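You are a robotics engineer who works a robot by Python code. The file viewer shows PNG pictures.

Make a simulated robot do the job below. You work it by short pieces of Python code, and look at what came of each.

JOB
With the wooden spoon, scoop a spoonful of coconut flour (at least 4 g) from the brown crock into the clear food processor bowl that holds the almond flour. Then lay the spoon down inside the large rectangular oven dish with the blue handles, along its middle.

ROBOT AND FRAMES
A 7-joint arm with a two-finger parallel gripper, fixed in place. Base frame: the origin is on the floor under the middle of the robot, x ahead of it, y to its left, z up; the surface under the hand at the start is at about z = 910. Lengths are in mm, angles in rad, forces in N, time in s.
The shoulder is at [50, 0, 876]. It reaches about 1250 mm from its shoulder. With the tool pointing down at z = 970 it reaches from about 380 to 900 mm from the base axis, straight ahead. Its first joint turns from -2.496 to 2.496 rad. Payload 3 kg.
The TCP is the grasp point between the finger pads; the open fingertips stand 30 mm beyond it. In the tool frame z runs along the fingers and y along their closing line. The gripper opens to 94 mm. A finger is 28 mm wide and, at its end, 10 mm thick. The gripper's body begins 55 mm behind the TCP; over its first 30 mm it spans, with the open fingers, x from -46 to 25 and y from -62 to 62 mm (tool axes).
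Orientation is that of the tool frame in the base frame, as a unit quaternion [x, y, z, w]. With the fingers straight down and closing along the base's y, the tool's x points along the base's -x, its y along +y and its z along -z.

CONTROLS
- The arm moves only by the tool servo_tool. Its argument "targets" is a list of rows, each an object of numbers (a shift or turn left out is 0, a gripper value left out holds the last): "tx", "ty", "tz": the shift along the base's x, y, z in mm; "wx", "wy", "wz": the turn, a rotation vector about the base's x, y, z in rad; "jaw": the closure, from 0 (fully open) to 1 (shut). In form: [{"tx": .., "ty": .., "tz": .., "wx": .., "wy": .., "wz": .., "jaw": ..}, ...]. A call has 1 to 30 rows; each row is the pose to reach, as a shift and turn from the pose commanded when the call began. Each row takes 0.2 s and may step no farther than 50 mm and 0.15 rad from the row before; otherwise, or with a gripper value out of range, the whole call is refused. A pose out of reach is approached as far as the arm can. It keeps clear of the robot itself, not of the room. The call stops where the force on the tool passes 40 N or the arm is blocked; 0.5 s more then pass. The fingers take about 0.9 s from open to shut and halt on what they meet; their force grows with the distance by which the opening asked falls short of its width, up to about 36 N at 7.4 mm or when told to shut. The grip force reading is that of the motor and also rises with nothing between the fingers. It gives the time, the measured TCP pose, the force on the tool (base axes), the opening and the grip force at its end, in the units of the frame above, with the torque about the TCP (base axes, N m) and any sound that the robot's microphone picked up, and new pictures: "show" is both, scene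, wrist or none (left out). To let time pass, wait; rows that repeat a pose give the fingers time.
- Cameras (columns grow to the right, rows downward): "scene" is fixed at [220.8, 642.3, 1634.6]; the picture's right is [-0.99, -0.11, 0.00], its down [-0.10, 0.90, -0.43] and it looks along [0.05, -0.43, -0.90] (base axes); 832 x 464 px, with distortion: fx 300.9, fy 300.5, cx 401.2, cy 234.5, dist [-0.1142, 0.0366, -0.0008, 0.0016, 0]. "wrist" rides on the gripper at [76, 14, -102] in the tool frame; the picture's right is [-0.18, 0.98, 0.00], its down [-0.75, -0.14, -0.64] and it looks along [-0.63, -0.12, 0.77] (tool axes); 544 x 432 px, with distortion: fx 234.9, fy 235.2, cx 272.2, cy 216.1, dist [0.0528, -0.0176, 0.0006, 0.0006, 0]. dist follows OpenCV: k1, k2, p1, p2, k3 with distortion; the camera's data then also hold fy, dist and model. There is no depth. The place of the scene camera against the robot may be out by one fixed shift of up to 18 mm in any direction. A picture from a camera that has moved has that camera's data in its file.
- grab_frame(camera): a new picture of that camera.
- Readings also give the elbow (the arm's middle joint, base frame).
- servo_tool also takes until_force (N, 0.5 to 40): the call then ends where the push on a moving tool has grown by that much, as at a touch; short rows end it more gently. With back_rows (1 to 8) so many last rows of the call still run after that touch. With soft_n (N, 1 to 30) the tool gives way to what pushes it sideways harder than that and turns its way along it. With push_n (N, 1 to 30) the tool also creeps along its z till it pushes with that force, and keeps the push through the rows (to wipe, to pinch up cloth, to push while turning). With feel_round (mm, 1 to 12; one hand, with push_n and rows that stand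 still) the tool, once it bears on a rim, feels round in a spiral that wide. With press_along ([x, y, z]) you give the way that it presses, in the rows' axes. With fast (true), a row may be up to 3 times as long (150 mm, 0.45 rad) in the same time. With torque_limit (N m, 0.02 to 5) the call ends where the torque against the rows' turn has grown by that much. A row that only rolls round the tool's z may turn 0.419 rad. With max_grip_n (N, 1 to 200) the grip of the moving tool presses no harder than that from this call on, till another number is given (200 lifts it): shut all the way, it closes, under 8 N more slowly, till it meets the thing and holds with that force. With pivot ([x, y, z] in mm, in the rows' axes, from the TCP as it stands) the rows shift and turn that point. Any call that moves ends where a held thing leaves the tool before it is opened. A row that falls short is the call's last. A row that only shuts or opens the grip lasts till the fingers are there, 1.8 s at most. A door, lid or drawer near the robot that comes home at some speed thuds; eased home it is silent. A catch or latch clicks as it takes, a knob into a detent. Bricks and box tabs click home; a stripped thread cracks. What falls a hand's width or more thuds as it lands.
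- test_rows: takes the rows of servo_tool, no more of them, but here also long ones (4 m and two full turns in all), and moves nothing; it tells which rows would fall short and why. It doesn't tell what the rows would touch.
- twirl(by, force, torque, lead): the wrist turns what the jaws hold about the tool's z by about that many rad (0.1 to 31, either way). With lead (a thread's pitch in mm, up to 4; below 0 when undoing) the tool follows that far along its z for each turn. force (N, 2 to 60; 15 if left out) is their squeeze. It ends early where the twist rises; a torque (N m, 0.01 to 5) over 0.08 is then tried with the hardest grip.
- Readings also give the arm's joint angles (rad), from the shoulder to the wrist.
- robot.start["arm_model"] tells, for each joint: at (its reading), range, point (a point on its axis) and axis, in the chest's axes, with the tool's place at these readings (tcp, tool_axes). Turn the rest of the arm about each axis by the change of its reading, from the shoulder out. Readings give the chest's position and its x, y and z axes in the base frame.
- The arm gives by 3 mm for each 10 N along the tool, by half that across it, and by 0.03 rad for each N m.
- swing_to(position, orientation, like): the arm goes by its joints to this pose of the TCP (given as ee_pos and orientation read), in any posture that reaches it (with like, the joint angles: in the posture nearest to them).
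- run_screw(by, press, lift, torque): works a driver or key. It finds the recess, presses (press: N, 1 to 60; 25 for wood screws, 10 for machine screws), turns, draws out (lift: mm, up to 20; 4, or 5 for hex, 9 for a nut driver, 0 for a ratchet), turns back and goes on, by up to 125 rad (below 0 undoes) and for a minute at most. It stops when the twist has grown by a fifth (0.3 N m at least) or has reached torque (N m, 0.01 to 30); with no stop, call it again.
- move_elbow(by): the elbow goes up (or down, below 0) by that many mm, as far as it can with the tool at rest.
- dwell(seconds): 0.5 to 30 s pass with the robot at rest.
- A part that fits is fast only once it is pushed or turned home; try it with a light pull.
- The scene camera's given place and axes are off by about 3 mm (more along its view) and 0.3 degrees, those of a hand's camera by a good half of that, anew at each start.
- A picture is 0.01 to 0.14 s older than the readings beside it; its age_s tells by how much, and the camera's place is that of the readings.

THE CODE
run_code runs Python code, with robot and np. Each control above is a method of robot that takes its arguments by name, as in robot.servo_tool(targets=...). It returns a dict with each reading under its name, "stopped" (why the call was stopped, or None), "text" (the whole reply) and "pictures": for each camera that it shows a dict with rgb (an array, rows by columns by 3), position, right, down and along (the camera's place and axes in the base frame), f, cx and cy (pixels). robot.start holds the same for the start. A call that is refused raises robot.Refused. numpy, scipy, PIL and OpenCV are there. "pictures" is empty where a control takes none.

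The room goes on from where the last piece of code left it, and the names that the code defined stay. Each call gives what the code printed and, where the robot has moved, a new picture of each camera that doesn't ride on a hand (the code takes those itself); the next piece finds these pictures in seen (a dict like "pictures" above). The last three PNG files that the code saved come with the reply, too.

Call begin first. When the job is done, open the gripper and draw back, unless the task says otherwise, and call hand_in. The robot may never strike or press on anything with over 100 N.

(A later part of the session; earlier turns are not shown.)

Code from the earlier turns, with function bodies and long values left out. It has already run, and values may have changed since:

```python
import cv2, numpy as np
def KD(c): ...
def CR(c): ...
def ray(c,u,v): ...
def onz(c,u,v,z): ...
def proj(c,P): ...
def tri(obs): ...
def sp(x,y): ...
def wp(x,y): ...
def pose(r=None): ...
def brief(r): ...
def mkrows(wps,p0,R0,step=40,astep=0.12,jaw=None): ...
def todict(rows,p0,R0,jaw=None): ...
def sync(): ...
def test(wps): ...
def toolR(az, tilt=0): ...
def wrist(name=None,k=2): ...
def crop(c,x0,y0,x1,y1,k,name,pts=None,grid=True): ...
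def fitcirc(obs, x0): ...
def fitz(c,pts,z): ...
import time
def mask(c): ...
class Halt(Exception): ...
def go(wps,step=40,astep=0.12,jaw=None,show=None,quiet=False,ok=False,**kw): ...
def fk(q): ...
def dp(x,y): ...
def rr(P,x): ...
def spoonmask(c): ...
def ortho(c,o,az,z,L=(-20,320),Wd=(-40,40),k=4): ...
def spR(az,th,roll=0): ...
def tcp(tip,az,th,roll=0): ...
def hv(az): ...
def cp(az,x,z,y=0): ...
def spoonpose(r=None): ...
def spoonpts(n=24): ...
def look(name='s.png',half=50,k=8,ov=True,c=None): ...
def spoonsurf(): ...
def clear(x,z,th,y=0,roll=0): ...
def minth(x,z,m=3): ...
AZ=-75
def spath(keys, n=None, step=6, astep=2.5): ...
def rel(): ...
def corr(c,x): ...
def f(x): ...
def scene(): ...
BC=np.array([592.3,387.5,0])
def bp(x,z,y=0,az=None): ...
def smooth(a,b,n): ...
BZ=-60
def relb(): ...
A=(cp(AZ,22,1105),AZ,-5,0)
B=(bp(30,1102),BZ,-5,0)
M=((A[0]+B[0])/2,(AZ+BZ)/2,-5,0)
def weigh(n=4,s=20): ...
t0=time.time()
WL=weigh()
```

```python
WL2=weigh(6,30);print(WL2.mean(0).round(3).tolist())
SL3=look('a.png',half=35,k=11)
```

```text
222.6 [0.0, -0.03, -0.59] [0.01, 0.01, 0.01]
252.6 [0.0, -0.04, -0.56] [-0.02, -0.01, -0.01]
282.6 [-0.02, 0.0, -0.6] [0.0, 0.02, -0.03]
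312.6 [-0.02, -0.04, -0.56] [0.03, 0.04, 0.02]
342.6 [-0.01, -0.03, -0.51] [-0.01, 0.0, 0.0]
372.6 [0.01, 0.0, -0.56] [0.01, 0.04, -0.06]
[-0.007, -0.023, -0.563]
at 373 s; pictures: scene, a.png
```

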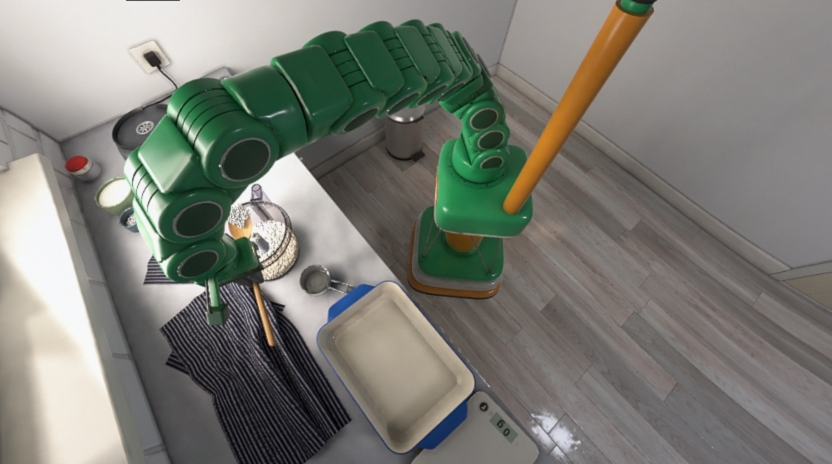

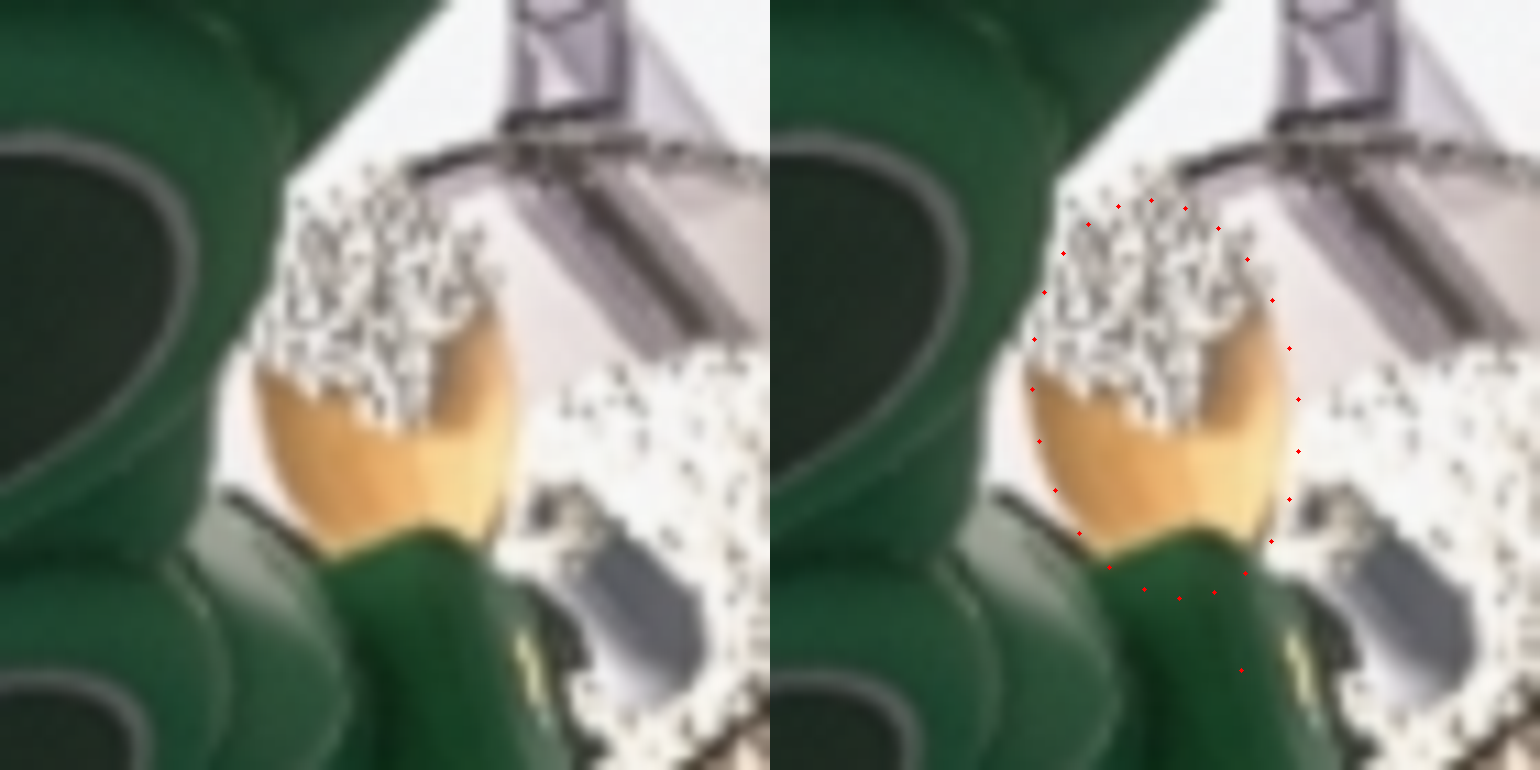

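```python
keys=[(bp(30,1102),BZ,-5,0),(bp(34,1075),BZ,0,0),(bp(37,1058),BZ,10,0),(bp(38,1042),BZ,22,0),(bp(38,1028),BZ,35,0)]
go(spath(keys,step=4,astep=2),until_force=3);relb()
look('a.png',half=45,k=8)
keys=[keys[-1],(bp(38,1018),BZ,48,0),(bp(39,1015),BZ,60,0)]
go(spath(keys,step=3,astep=1.5),until_force=3);relb()
look('b.png',half=45,k=8)
```

```text
t 378.0 pos [549.4, 461.3, 1137.2] q [0.479, 0.824, 0.149, -0.262] F [-0.1, -0.5, 0.2] T [0.0, 0.03, 0.01] w 10.0 gf 32.1 stop None
    ['joint angles: [-0.347, 0.199, -0.101, 0.271, 0.778, 0.508, 1.449]', "joints allow a turn about the tool's z of: [1.571, -4.538]"]
    err [ 0.5 -1.3  1.4] [-0.1  0.3 -0.2]
   tip x,y,z [  39.2   -1.4 1029.2] az,th,roll [-60.5  35.1  -0.4]
t 382.1 pos [579.5, 410.4, 1167.5] q [0.435, 0.749, 0.248, -0.434] F [-0.5, -0.3, -0.4] T [0.0, 0.01, 0.04] w 10.0 gf 32.8 stop None
    ['joint angles: [-0.367, 0.22, 0.084, 0.286, 0.871, 0.55, 1.257]', "joints allow a turn about the tool's z of: [1.745, -4.363]"]
    err [ 1.4 -1.7  2.1] [-0.2  0.3 -0.1]
   tip x,y,z [  41.3   -0.7 1017.1] az,th,roll [-60.7  60.   -0.7]
at 382 s; pictures: scene, a.png, b.png
```

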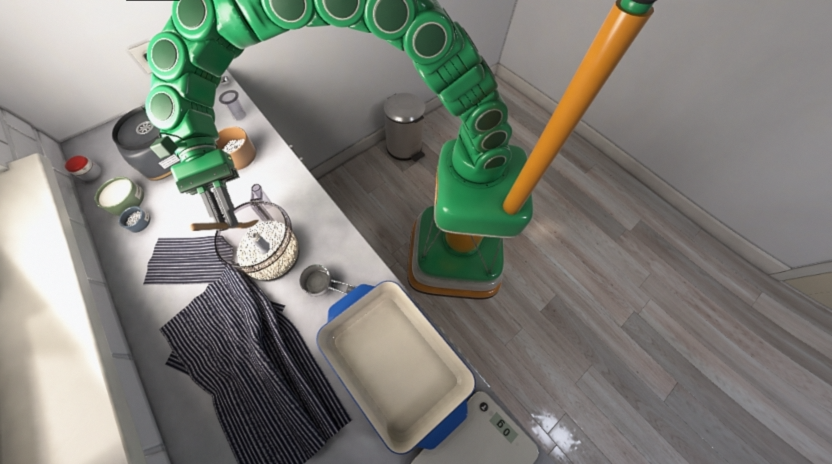

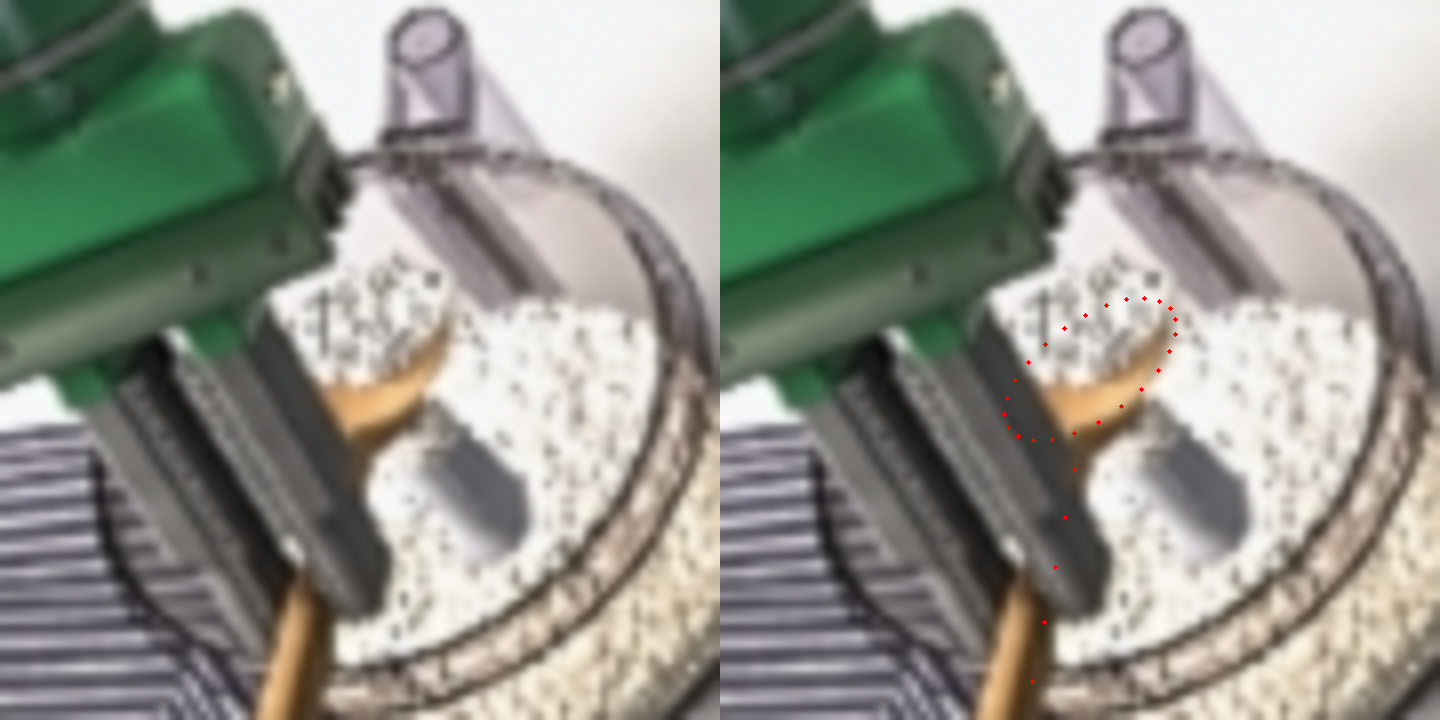

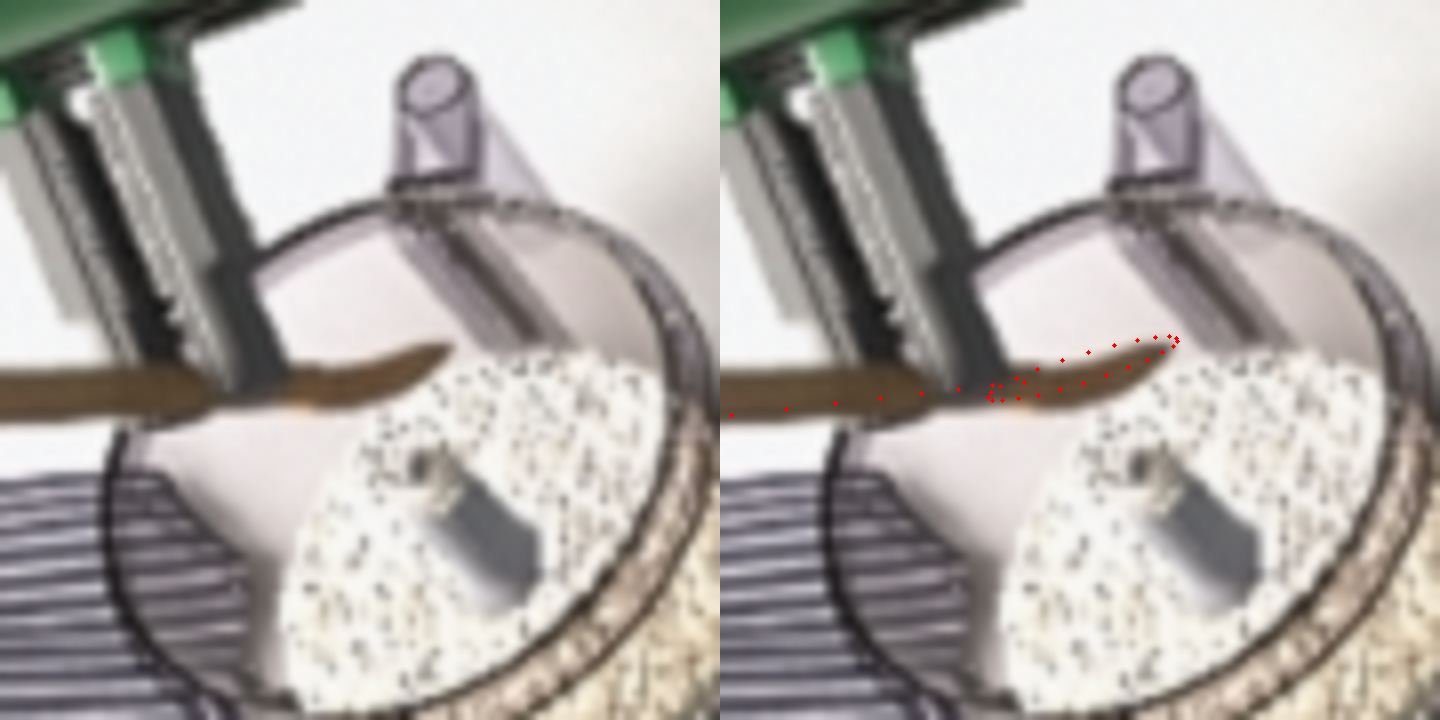

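```python
keys=[(bp(39,1015),BZ,60,0),(bp(38,1015),BZ,74,0)]
go(spath(keys,step=3,astep=2.5),until_force=3);relb()
j=[]
for i in range(3): j+=[tcp(bp(38,1022),BZ,74),tcp(bp(38,1013),BZ,74)]
j+=[tcp(bp(38,1015),BZ,74)]*3
go(j)
keys=[(bp(38,1015),BZ,74,0),(bp(38,1025),BZ,48,0),(bp(38,1050),BZ,22,0),(bp(34,1080),BZ,0,0),(bp(30,1102),BZ,-5,0)]
go(spath(keys,step=8,astep=4));relb()
look('a.png',half=35,k=11)
WE=weigh(8,30);print(WE.mean(0).round(3).tolist())
```

```text
t 385.0 pos [598.6, 379.7, 1178.7] q [0.399, 0.691, 0.298, -0.524] F [0.2, 0.4, -0.8] T [0.0, 0.01, 0.0] w 10.0 gf 32.2 stop None
    ['joint angles: [-0.38, 0.241, 0.178, 0.283, 0.929, 0.588, 1.192]', "joints allow a turn about the tool's z of: [1.745, -4.363]"]
    err [ 1.8 -0.1  1.4] [-0.1  0.4  0.3]
   tip x,y,z [  38.6    0.7 1016.4] az,th,roll [-61.   74.1  -1.3]
t 386.9 pos [598.4, 378.5, 1178.9] q [0.399, 0.691, 0.298, -0.524] F [-0.6, 0.0, -1.1] T [-0.01, -0.02, 0.03] w 10.0 gf 32.7 stop None
    ['mean force: [0.28, -0.18, -0.18]', 'joint angles: [-0.38, 0.241, 0.18, 0.284, 0.927, 0.588, 1.19]', "joints allow a turn about the tool's z of: [1.745, -4.363]"]
    err [ 1.6 -1.3  1.6] [-0.1  0.4  0.3]
t 391.9 pos [526.4, 502.5, 1106.5] q [0.504, 0.863, -0.02, 0.034] F [0.4, 0.2, -0.4] T [0.0, 0.01, 0.01] w 10.0 gf 31.7 stop None
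    ['joint angles: [-0.222, 0.23, -0.375, 0.127, 0.485, 0.592, 1.913]', "joints allow a turn about the tool's z of: [1.047, -5.061]"]
    err [ 1.5 -1.8  2.1] [ 0.4  0.2 -0.6]
   tip x,y,z [  32.3   -1.2 1102.7] az,th,roll [-60.6  -4.5  -0. ]
422.1 [0.03, -0.03, -0.39] [0.0, 0.03, -0.04]
452.1 [0.01, -0.06, -0.43] [0.02, 0.0, 0.0]
482.1 [0.0, 0.03, -0.47] [0.0, -0.04, -0.02]
512.1 [0.0, 0.0, -0.43] [0.01, 0.01, -0.02]
542.1 [0.02, -0.02, -0.43] [-0.05, 0.01, 0.04]
572.1 [0.01, 0.01, -0.37] [-0.01, 0.02, -0.01]
602.1 [0.01, 0.01, -0.44] [0.02, 0.0, 0.04]
632.1 [0.01, 0.02, -0.43] [0.04, 0.03, 0.02]
[0.011, -0.005, -0.424]
at 632 s; pictures: scene, a.png
```

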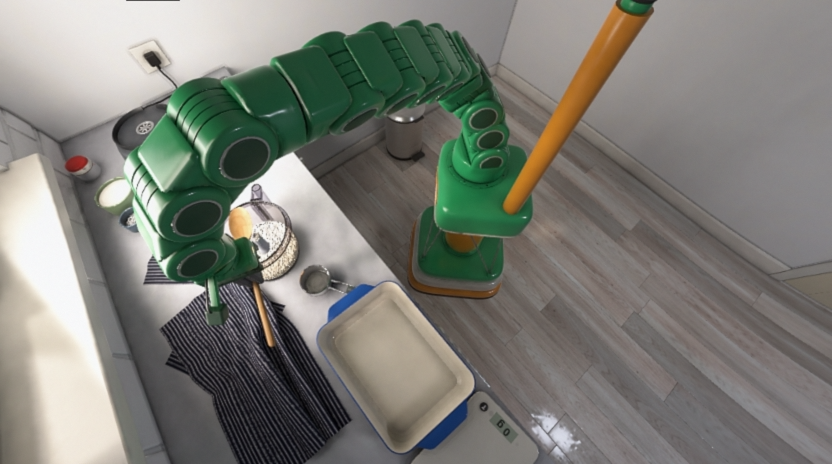

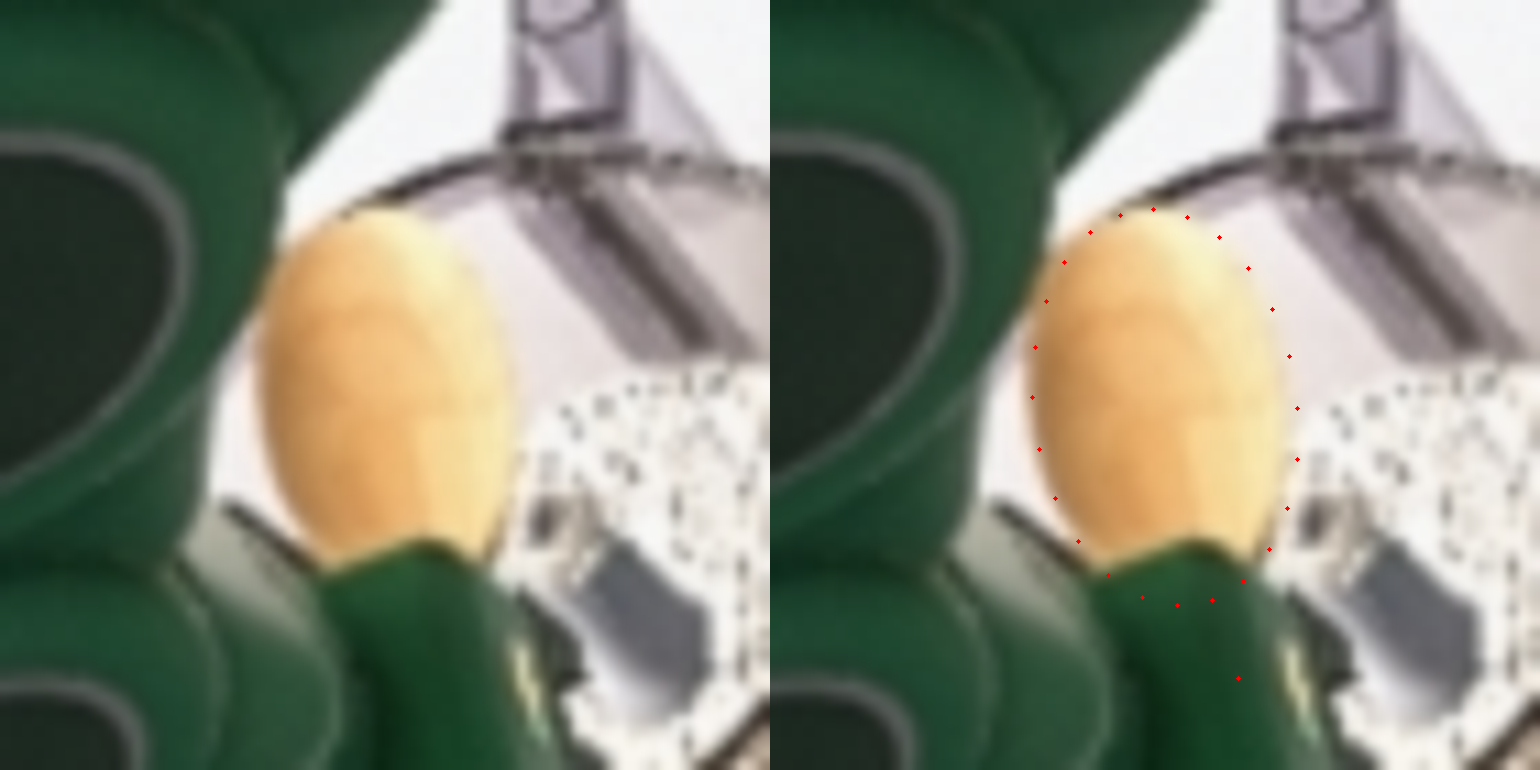

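```python
go([((560,470,1150),toolR(-55,0)),((650,330,1140),toolR(-55,0))])
Wd=wrist('w1.png')
go([((720,230,1130),toolR(-45,0))])
We=wrist('w2.png')
go([((720,200,1130),toolR(-10,0))])
Wf=wrist('w3.png')
```

```text
t 634.0 pos [649.8, 328.1, 1141.4] q [0.463, 0.886, 0.0, -0.003] F [1.5, -0.2, -0.6] T [0.0, 0.03, 0.03] w 10.0 gf 32.4 stop None
    ['joint angles: [-0.059, 0.218, -0.267, 0.161, 0.426, 0.585, 1.45]', "joints allow a turn about the tool's z of: [1.396, -4.712]"]
    err [-0.2 -1.9  1.4] [ 0.2  0.3 -0.2]
t 635.4 pos [721.3, 228.3, 1129.0] q [0.386, 0.922, -0.001, -0.001] F [0.9, -0.1, -1.4] T [0.02, 0.01, -0.01] w 10.0 gf 31.9 stop None
    ['joint angles: [0.047, 0.25, -0.227, 0.138, 0.335, 0.593, 1.14]', "joints allow a turn about the tool's z of: [1.745, -4.363]"]
    err [ 1.3 -1.7 -1. ] [-0.1  0.1 -0.4]
t 637.2 pos [721.0, 198.9, 1130.9] q [0.092, 0.996, 0.0, -0.001] F [-0.3, 0.1, -0.6] T [-0.05, 0.05, -0.01] w 10.0 gf 32.4 stop None
    ['joint angles: [0.147, 0.237, -0.262, 0.145, 0.398, 0.588, 0.48]', "joints allow a turn about the tool's z of: [2.443, -3.665]"]
    err [ 1.  -1.1  0.9] [ 0.   0.1 -0.6]
at 637 s; pictures: scene, w1.png, w2.png, w3.png
```

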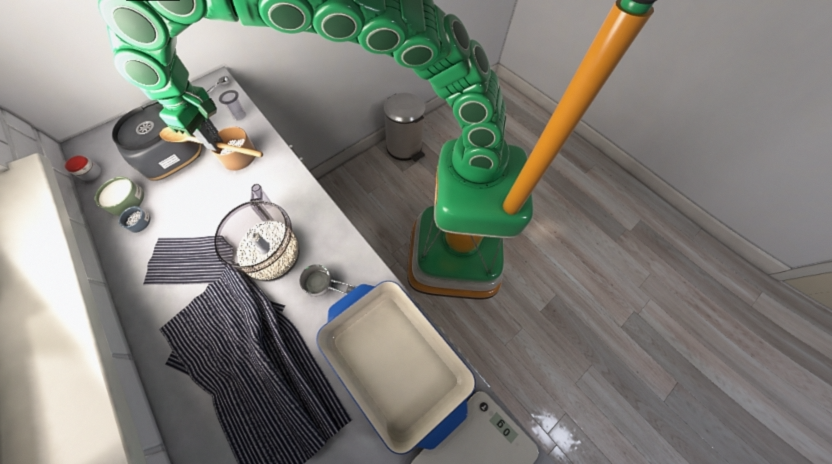

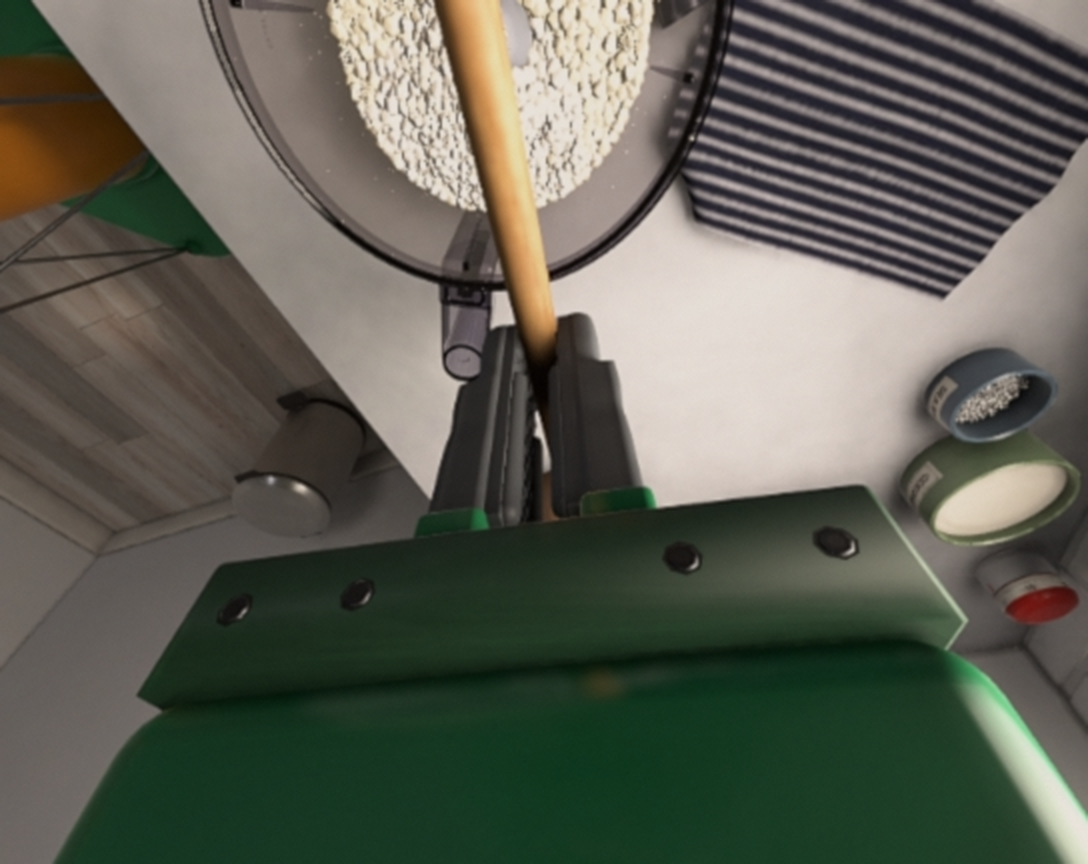

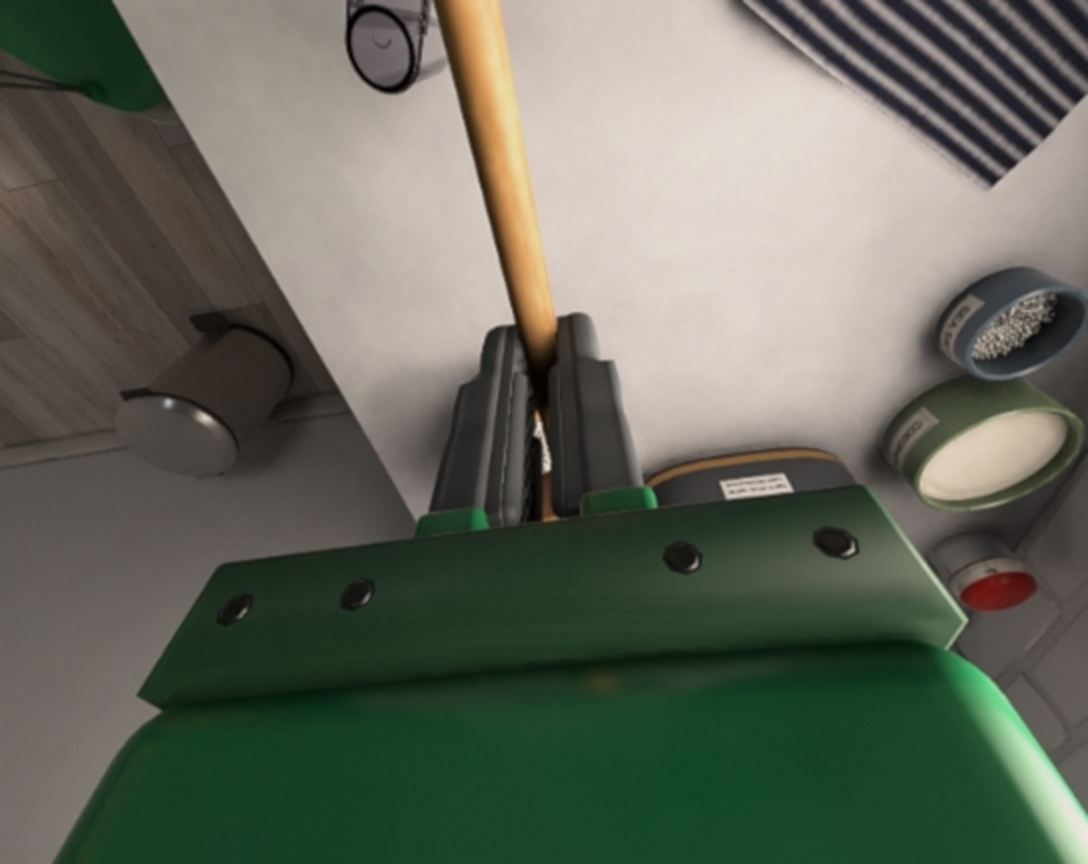

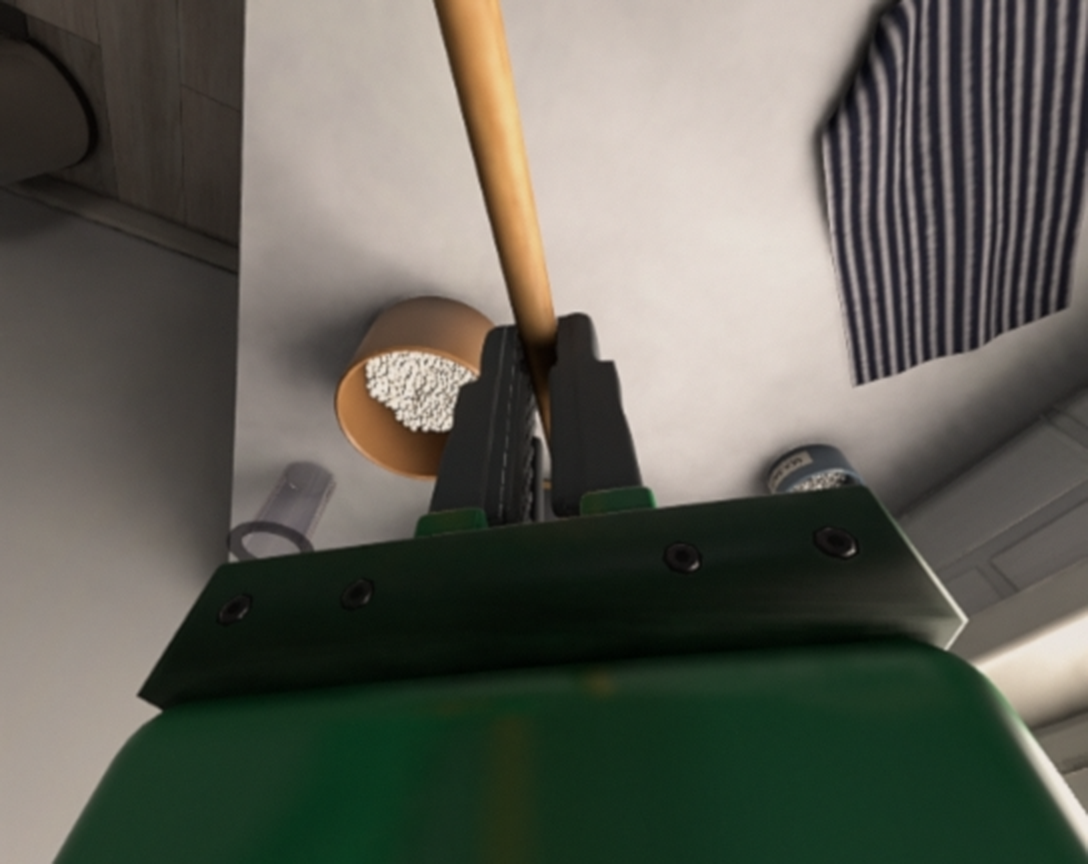

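```python
DC=np.array([244.6,610.7,0]);DZ=-44.9
def dq(x,z,y=0): return DC+hv(DZ)*x+hv(DZ+90)*y+[0,0,z]
def reld():
    tp,Rs=spoonpose();d=tp-DC;e=Rs.as_euler('ZYX',degrees=True)
    print('   tip x,y,z',np.array([d@hv(DZ),d@hv(DZ+90),tp[2]]),'az,th,roll',e)
wps=[((620,330,1150),toolR(-45,0)),((400,530,1150),toolR(-45,0)),tcp(dq(115,1080),DZ,8),tcp(dq(115,990),DZ,15)]
test(wps+[tcp(dq(128,925),DZ,13)])
go(wps,step=30);reld()
c=scene();Wg=wrist('w1.png')
t=np.linspace(-1,1,9)
rim=[dq(x*146,975,y) for x in t for y in(-106,106)]+[dq(x,975,y*75) for y in t for x in(-146,146)]
tp,Rs=spoonpose()
crop(c,280,240,520,464,4,'a.png',pts=proj(c,np.vstack([rim,tp+Rs.apply(spoonpts())])))
crop(Wg,0,0,544,300,2,'w1.png',pts=[p for p in proj(Wg,rim) if abs(p).max()<2000])
```

```text
every row is in reach
t 643.1 pos [218.3, 638.6, 1048.4] q [0.382, 0.915, 0.048, -0.122] F [-0.4, -0.7, -0.9] T [0.03, 0.0, 0.0] w 10.0 gf 32.7 stop None
    ['joint angles: [-0.62, 0.136, -0.456, 0.284, 1.08, 0.469, 1.714]', "joints allow a turn about the tool's z of: [1.222, -4.712]"]
    err [ 1.4  0.3 -0.3] [-0.2  0.3 -0.4]
   tip x,y,z [115.7  -0.1 989.6] az,th,roll [-45.4  15.1  -0.3]
at 643 s; pictures: scene, a.png, w1.png
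```

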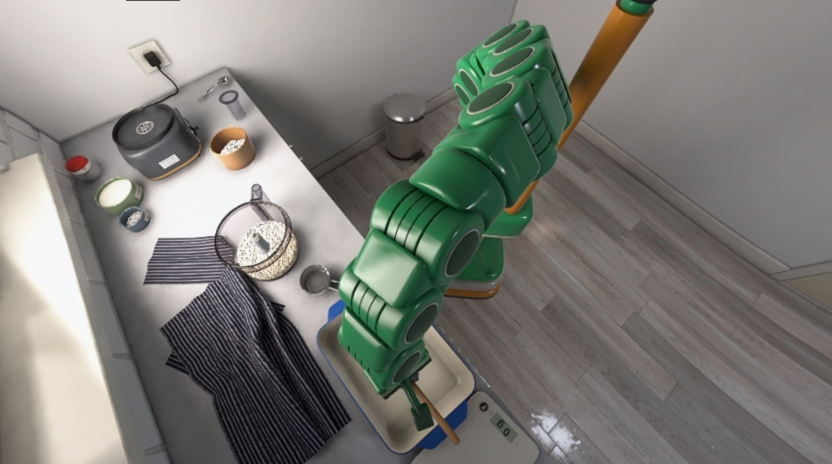

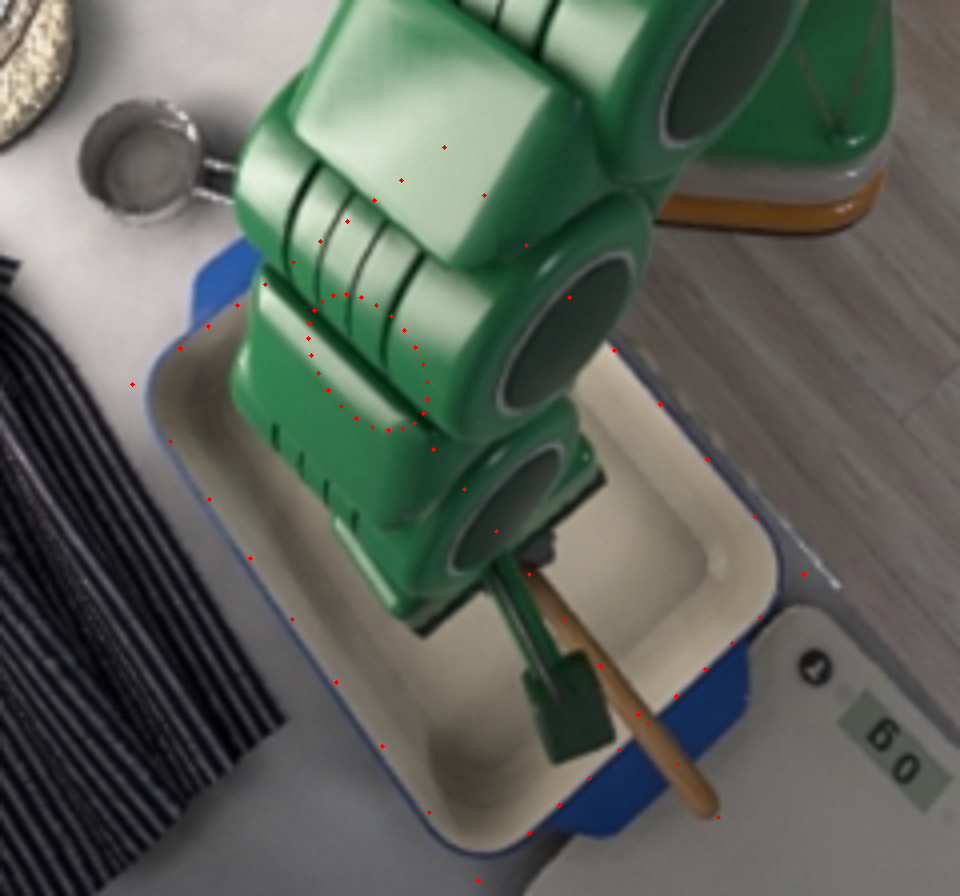

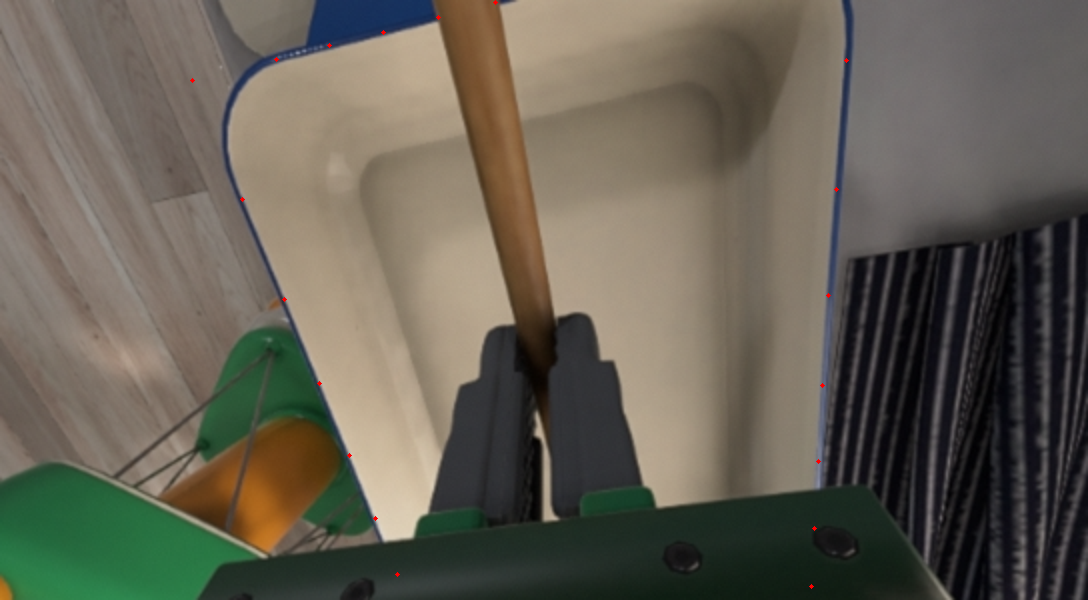

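```python
go(spath([(dq(115,990),DZ,15,0),(dq(118,942),DZ+0.4,15.5,0)],step=8),until_force=3);reld()
r=go(spath([(dq(118,942),DZ+0.4,15.5,0),(dq(118,918),DZ+0.4,15.5,0)],step=0.8),until_force=1.5,ok=True);reld()
r=robot.dwell(seconds=2);brief(r)
Wh=wrist('w1.png')
```

```text
t 645.5 pos [219.0, 633.1, 1004.1] q [0.376, 0.917, 0.051, -0.123] F [-0.7, 0.3, 0.1] T [0.01, 0.01, -0.03] w 10.0 gf 32.6 stop None
    ['joint angles: [-0.668, 0.147, -0.463, 0.316, 1.117, 0.433, 1.627]', "joints allow a turn about the tool's z of: [1.222, -4.538]"]
    err [ 0.3 -1.9  2.1] [-0.1 -0.2 -0.1]
   tip x,y,z [119.8  -1.3 944.6] az,th,roll [-44.6  15.3   0.1]
t 651.4 pos [218.9, 632.9, 984.5] q [0.377, 0.916, 0.051, -0.123] F [-0.7, -0.1, -0.4] T [0.01, -0.01, -0.02] w 10.0 gf 32.5 stop stopped in row 27: the force on the tool changed by as much as was asked; the commanded pose now lies on the row's line, as far along as the tool got
    ['joint angles: [-0.684, 0.154, -0.464, 0.326, 1.127, 0.419, 1.606]', "joints allow a turn about the tool's z of: [1.396, -4.538]", "stopped in row 27: the force on the tool changed by as much as was asked; the commanded pose now lies on the row's line, as far along as the tool got"]
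   tip x,y,z [119.9  -2.  925. ] az,th,roll [-44.7  15.3   0. ]
t 653.4 pos [218.8, 633.0, 984.6] q [0.377, 0.916, 0.051, -0.123] F [-0.8, 0.5, 0.2] T [0.02, 0.0, 0.04] w 10.0 gf 32.3 stop None
    ['mean force: [0.09, 0.11, -0.62]', 'joint angles: [-0.684, 0.154, -0.464, 0.326, 1.127, 0.419, 1.606]']
at 653 s; pictures: scene, w1.png
```

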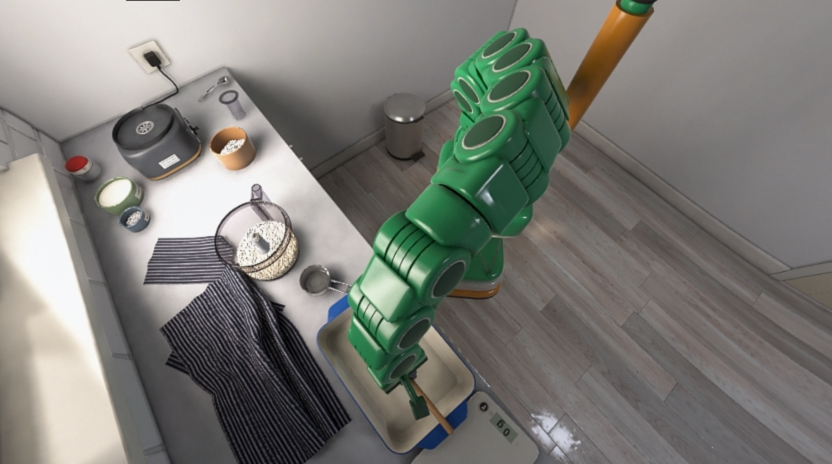

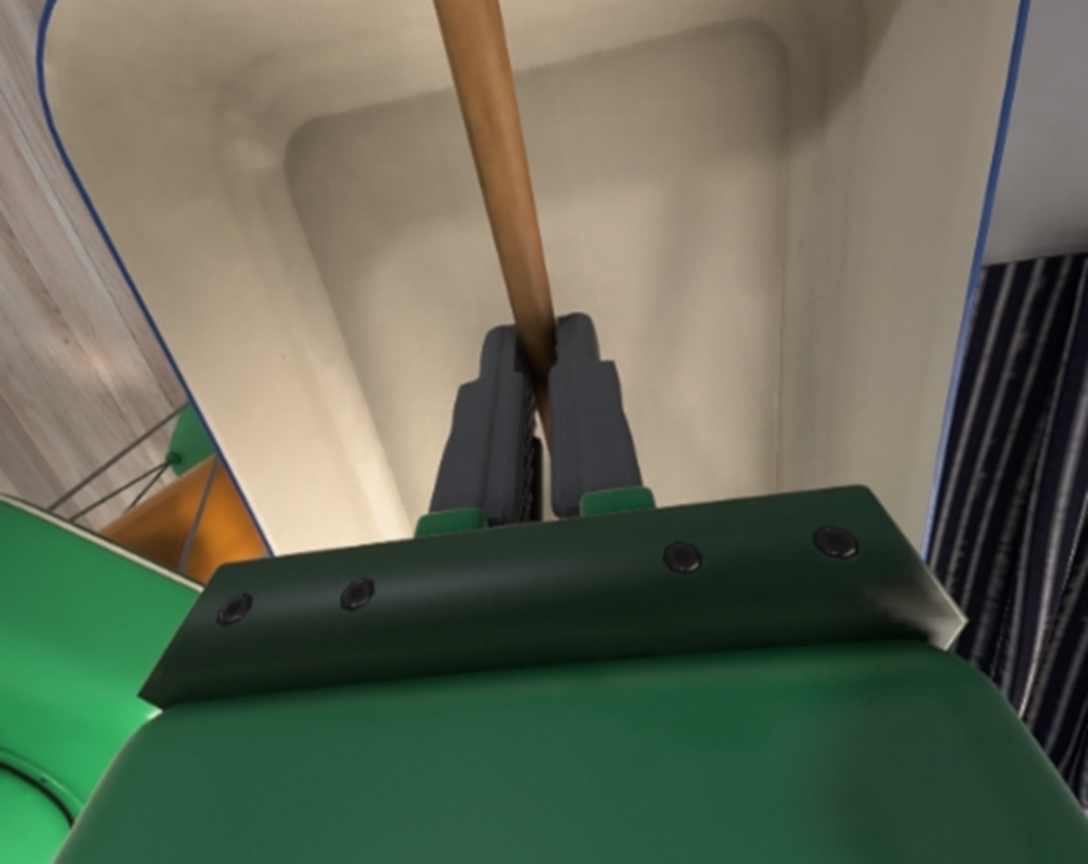

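```python
go([tcp(dq(120,927),DZ,15.3)]);reld()
r=go(spath([(dq(120,927),DZ,15.3,0),(dq(138,927),DZ,15.3,0)],step=0.8),until_force=1.5,ok=True);reld()
r=robot.dwell(seconds=2);brief(r)
c=scene();tp,Rs=spoonpose()
crop(c,280,240,520,464,4,'a.png',pts=proj(c,np.vstack([rim,tp+Rs.apply(spoonpts())])))
```

```text
t 654.1 pos [219.5, 635.5, 986.0] q [0.379, 0.915, 0.049, -0.127] F [-0.2, -0.2, -1.3] T [-0.01, 0.0, 0.01] w 10.0 gf 31.8 stop None
    ['joint angles: [-0.677, 0.155, -0.463, 0.321, 1.122, 0.422, 1.618]', "joints allow a turn about the tool's z of: [1.396, -4.538]"]
    err [-1.2  1.  -0.5] [-0.   0.5 -0. ]
   tip x,y,z [118.1  -0.7 925.6] az,th,roll [-45.1  15.6  -0.4]
t 659.2 pos [234.0, 622.8, 984.0] q [0.379, 0.915, 0.049, -0.127] F [-0.9, 0.9, -0.6] T [-0.01, 0.04, 0.01] w 10.0 gf 32.3 stop None
    ['joint angles: [-0.675, 0.152, -0.454, 0.333, 1.121, 0.421, 1.569]', "joints allow a turn about the tool's z of: [1.396, -4.538]"]
    err [ 0.6  1.  -2.5] [-0.   0.5 -0. ]
   tip x,y,z [137.3   0.6 923.6] az,th,roll [-45.1  15.6  -0.4]
t 661.2 pos [234.1, 622.8, 984.1] q [0.379, 0.915, 0.049, -0.127] F [0.6, 0.7, -0.1] T [-0.02, -0.03, 0.01] w 10.0 gf 32.5 stop None
    ['mean force: [0.07, 0.13, -0.41]', 'joint angles: [-0.675, 0.152, -0.454, 0.333, 1.121, 0.421, 1.569]']
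at 661 s; pictures: scene, a.png
```

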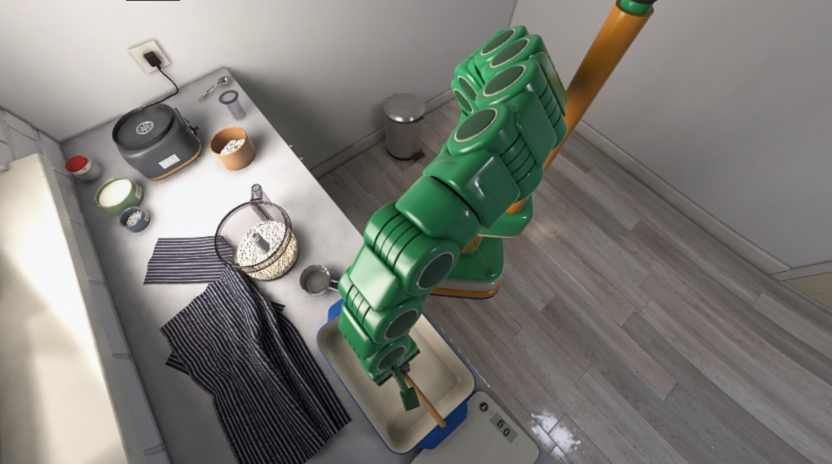

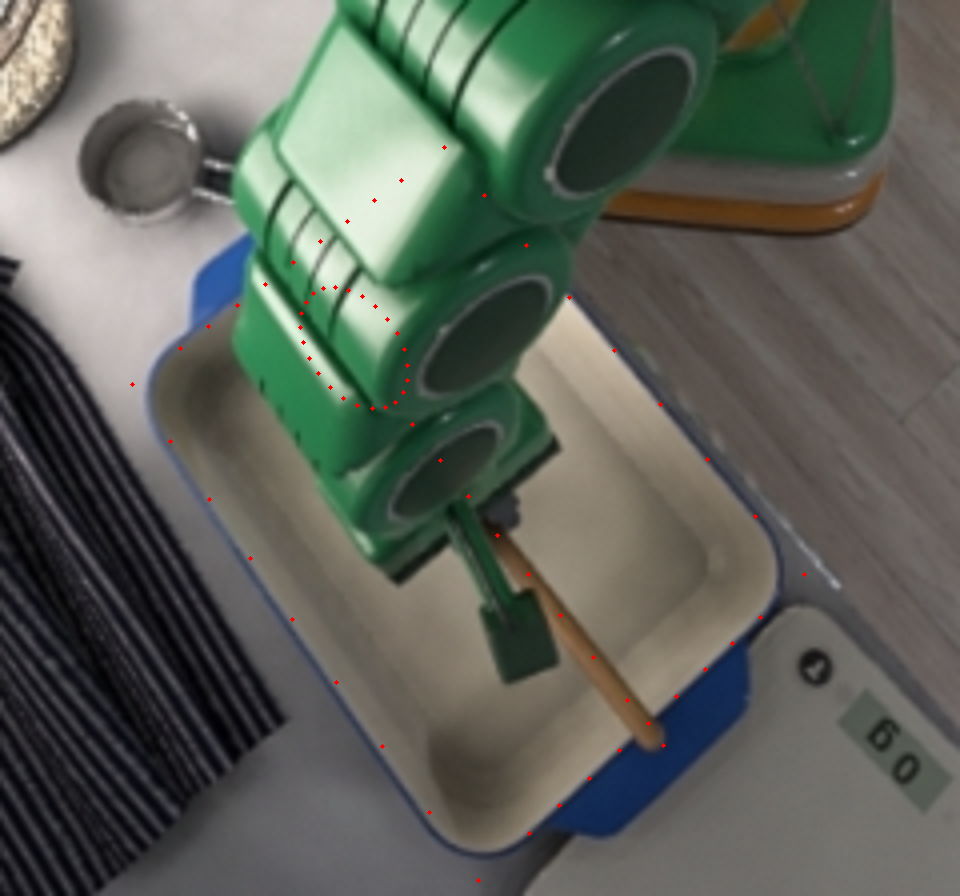

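```python
r=go(spath([(dq(138,927),DZ,15.3,0),(dq(146,927.5),DZ,15.3,0)],step=0.5),until_force=1.5,ok=True);reld()
r=robot.dwell(seconds=3);brief(r)
c=scene();tp,Rs=spoonpose()
crop(c,280,240,520,464,4,'a.png',pts=proj(c,np.vstack([rim,tp+Rs.apply(spoonpts())])))
Wi=wrist('w1.png')
```

```text
t 662.9 pos [235.2, 622.4, 984.3] q [0.379, 0.915, 0.049, -0.127] F [-0.2, 0.3, 0.0] T [0.01, 0.06, 0.03] w 10.0 gf 32.2 stop stopped in row 6: the force on the tool changed by as much as was asked; the commanded pose now lies on the row's line, as far along as the tool got
    ['joint angles: [-0.675, 0.152, -0.452, 0.335, 1.119, 0.421, 1.566]', "joints allow a turn about the tool's z of: [1.396, -5.061]", "stopped in row 6: the force on the tool changed by as much as was asked; the commanded pose now lies on the row's line, as far along as the tool got"]
   tip x,y,z [138.5   1.1 923.9] az,th,roll [-45.1  15.6  -0.4]
t 665.9 pos [235.2, 622.4, 984.3] q [0.379, 0.915, 0.049, -0.127] F [-0.7, 0.7, 0.4] T [-0.03, 0.02, 0.01] w 10.0 gf 32.3 stop None
    ['mean force: [-0.34, 0.46, -0.35]', 'joint angles: [-0.675, 0.152, -0.452, 0.335, 1.119, 0.421, 1.566]']
at 666 s; pictures: scene, a.png, w1.png
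```

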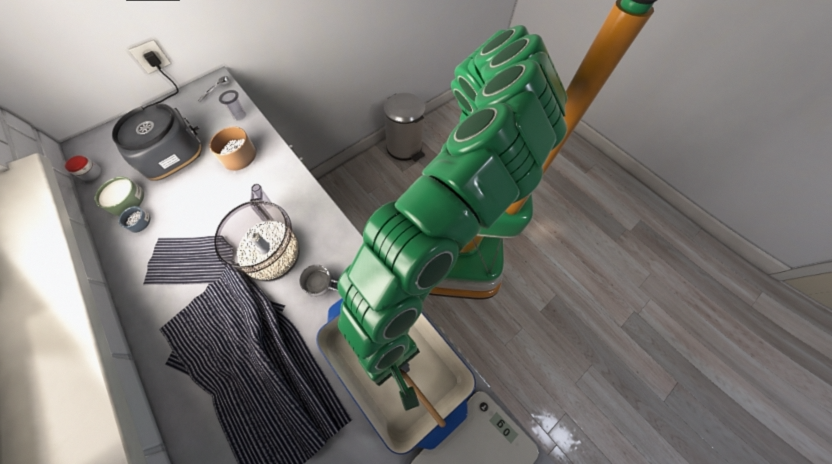

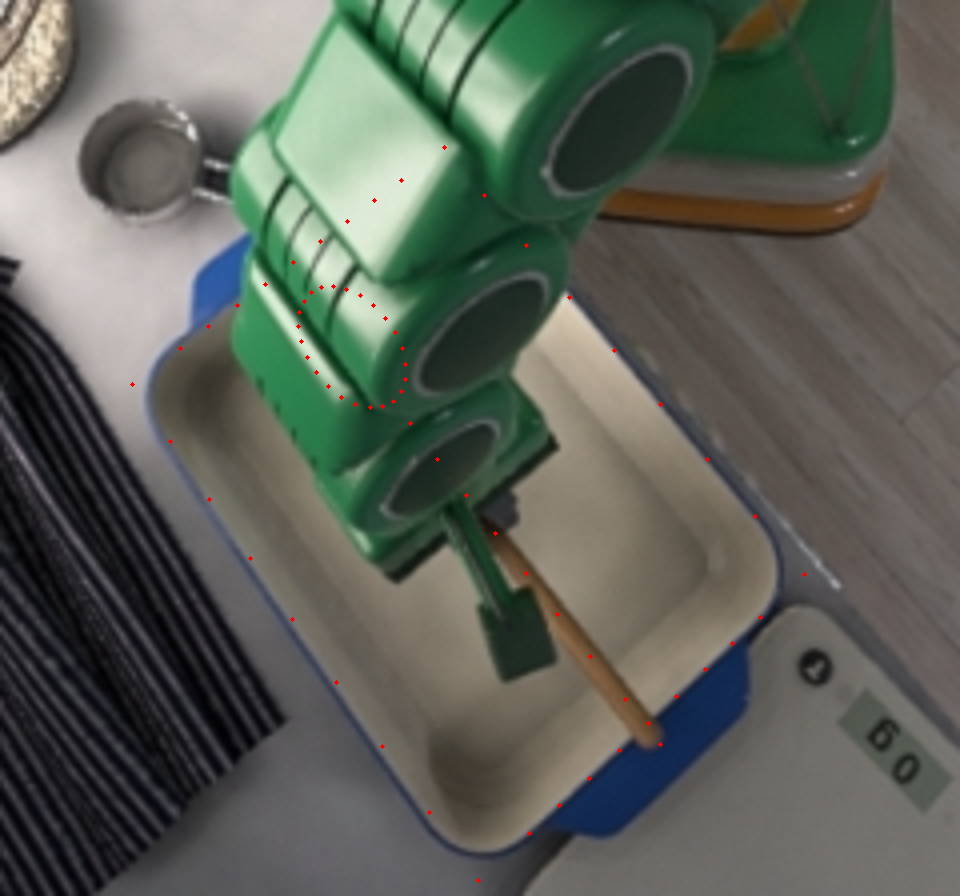

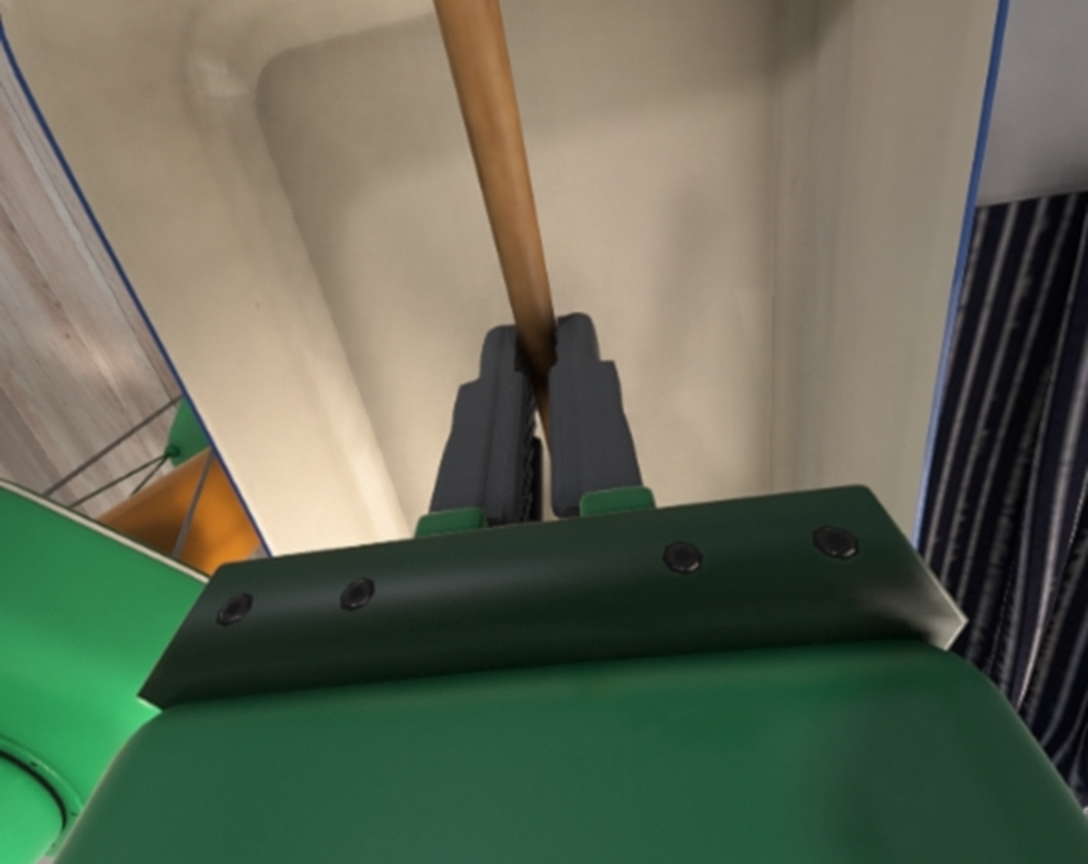

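```python
go([tcp(dq(136,925,0.5),DZ,15.3)]);reld()
r=go(spath([(dq(136,925,0.5),DZ,15.3,0),(dq(136,926,0.5),DZ,11,0)],step=0.5,astep=0.2),until_force=1.5,ok=True);reld()
r=robot.dwell(seconds=4);brief(r)
c=scene();tp,Rs=spoonpose()
crop(c,340,340,500,464,6,'a.png',pts=proj(c,np.vstack([rim,tp+Rs.apply(spoonpts())])))
```

```text
t 666.5 pos [232.6, 622.8, 985.7] q [0.379, 0.916, 0.051, -0.123] F [0.6, -0.7, -0.3] T [0.02, 0.06, 0.04] w 10.0 gf 32.6 stop None
    ['joint angles: [-0.681, 0.15, -0.456, 0.335, 1.122, 0.419, 1.571]', "joints allow a turn about the tool's z of: [1.396, -5.061]"]
    err [ 0.2 -0.8  1.2] [ 0.  -0.  -0.1]
   tip x,y,z [136.7  -0.  926.2] az,th,roll [-45.   15.3   0. ]
t 671.5 pos [228.9, 625.1, 975.1] q [0.381, 0.919, 0.038, -0.092] F [0.5, 0.6, -1.1] T [0.03, 0.01, 0.02] w 10.0 gf 32.1 stop stopped in row 22: the force on the tool changed by as much as was asked; the commanded pose now lies on the row's line, as far along as the tool got
    ['joint angles: [-0.663, 0.154, -0.485, 0.318, 1.084, 0.424, 1.644]', "joints allow a turn about the tool's z of: [1.222, -4.712]", "stopped in row 22: the force on the tool changed by as much as was asked; the commanded pose now lies on the row's line, as far along as the tool got"]
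   tip x,y,z [136.1  -1.3 926.1] az,th,roll [-45.   11.4  -0. ]
t 675.5 pos [229.2, 624.5, 975.9] q [0.38, 0.92, 0.038, -0.092] F [0.4, 0.3, -0.8] T [0.01, -0.01, 0.01] w 10.0 gf 32.5 stop None
    ['mean force: [-0.06, 0.06, -0.48]', 'joint angles: [-0.665, 0.154, -0.485, 0.319, 1.086, 0.422, 1.641]']
at 675 s; pictures: scene, a.png
```

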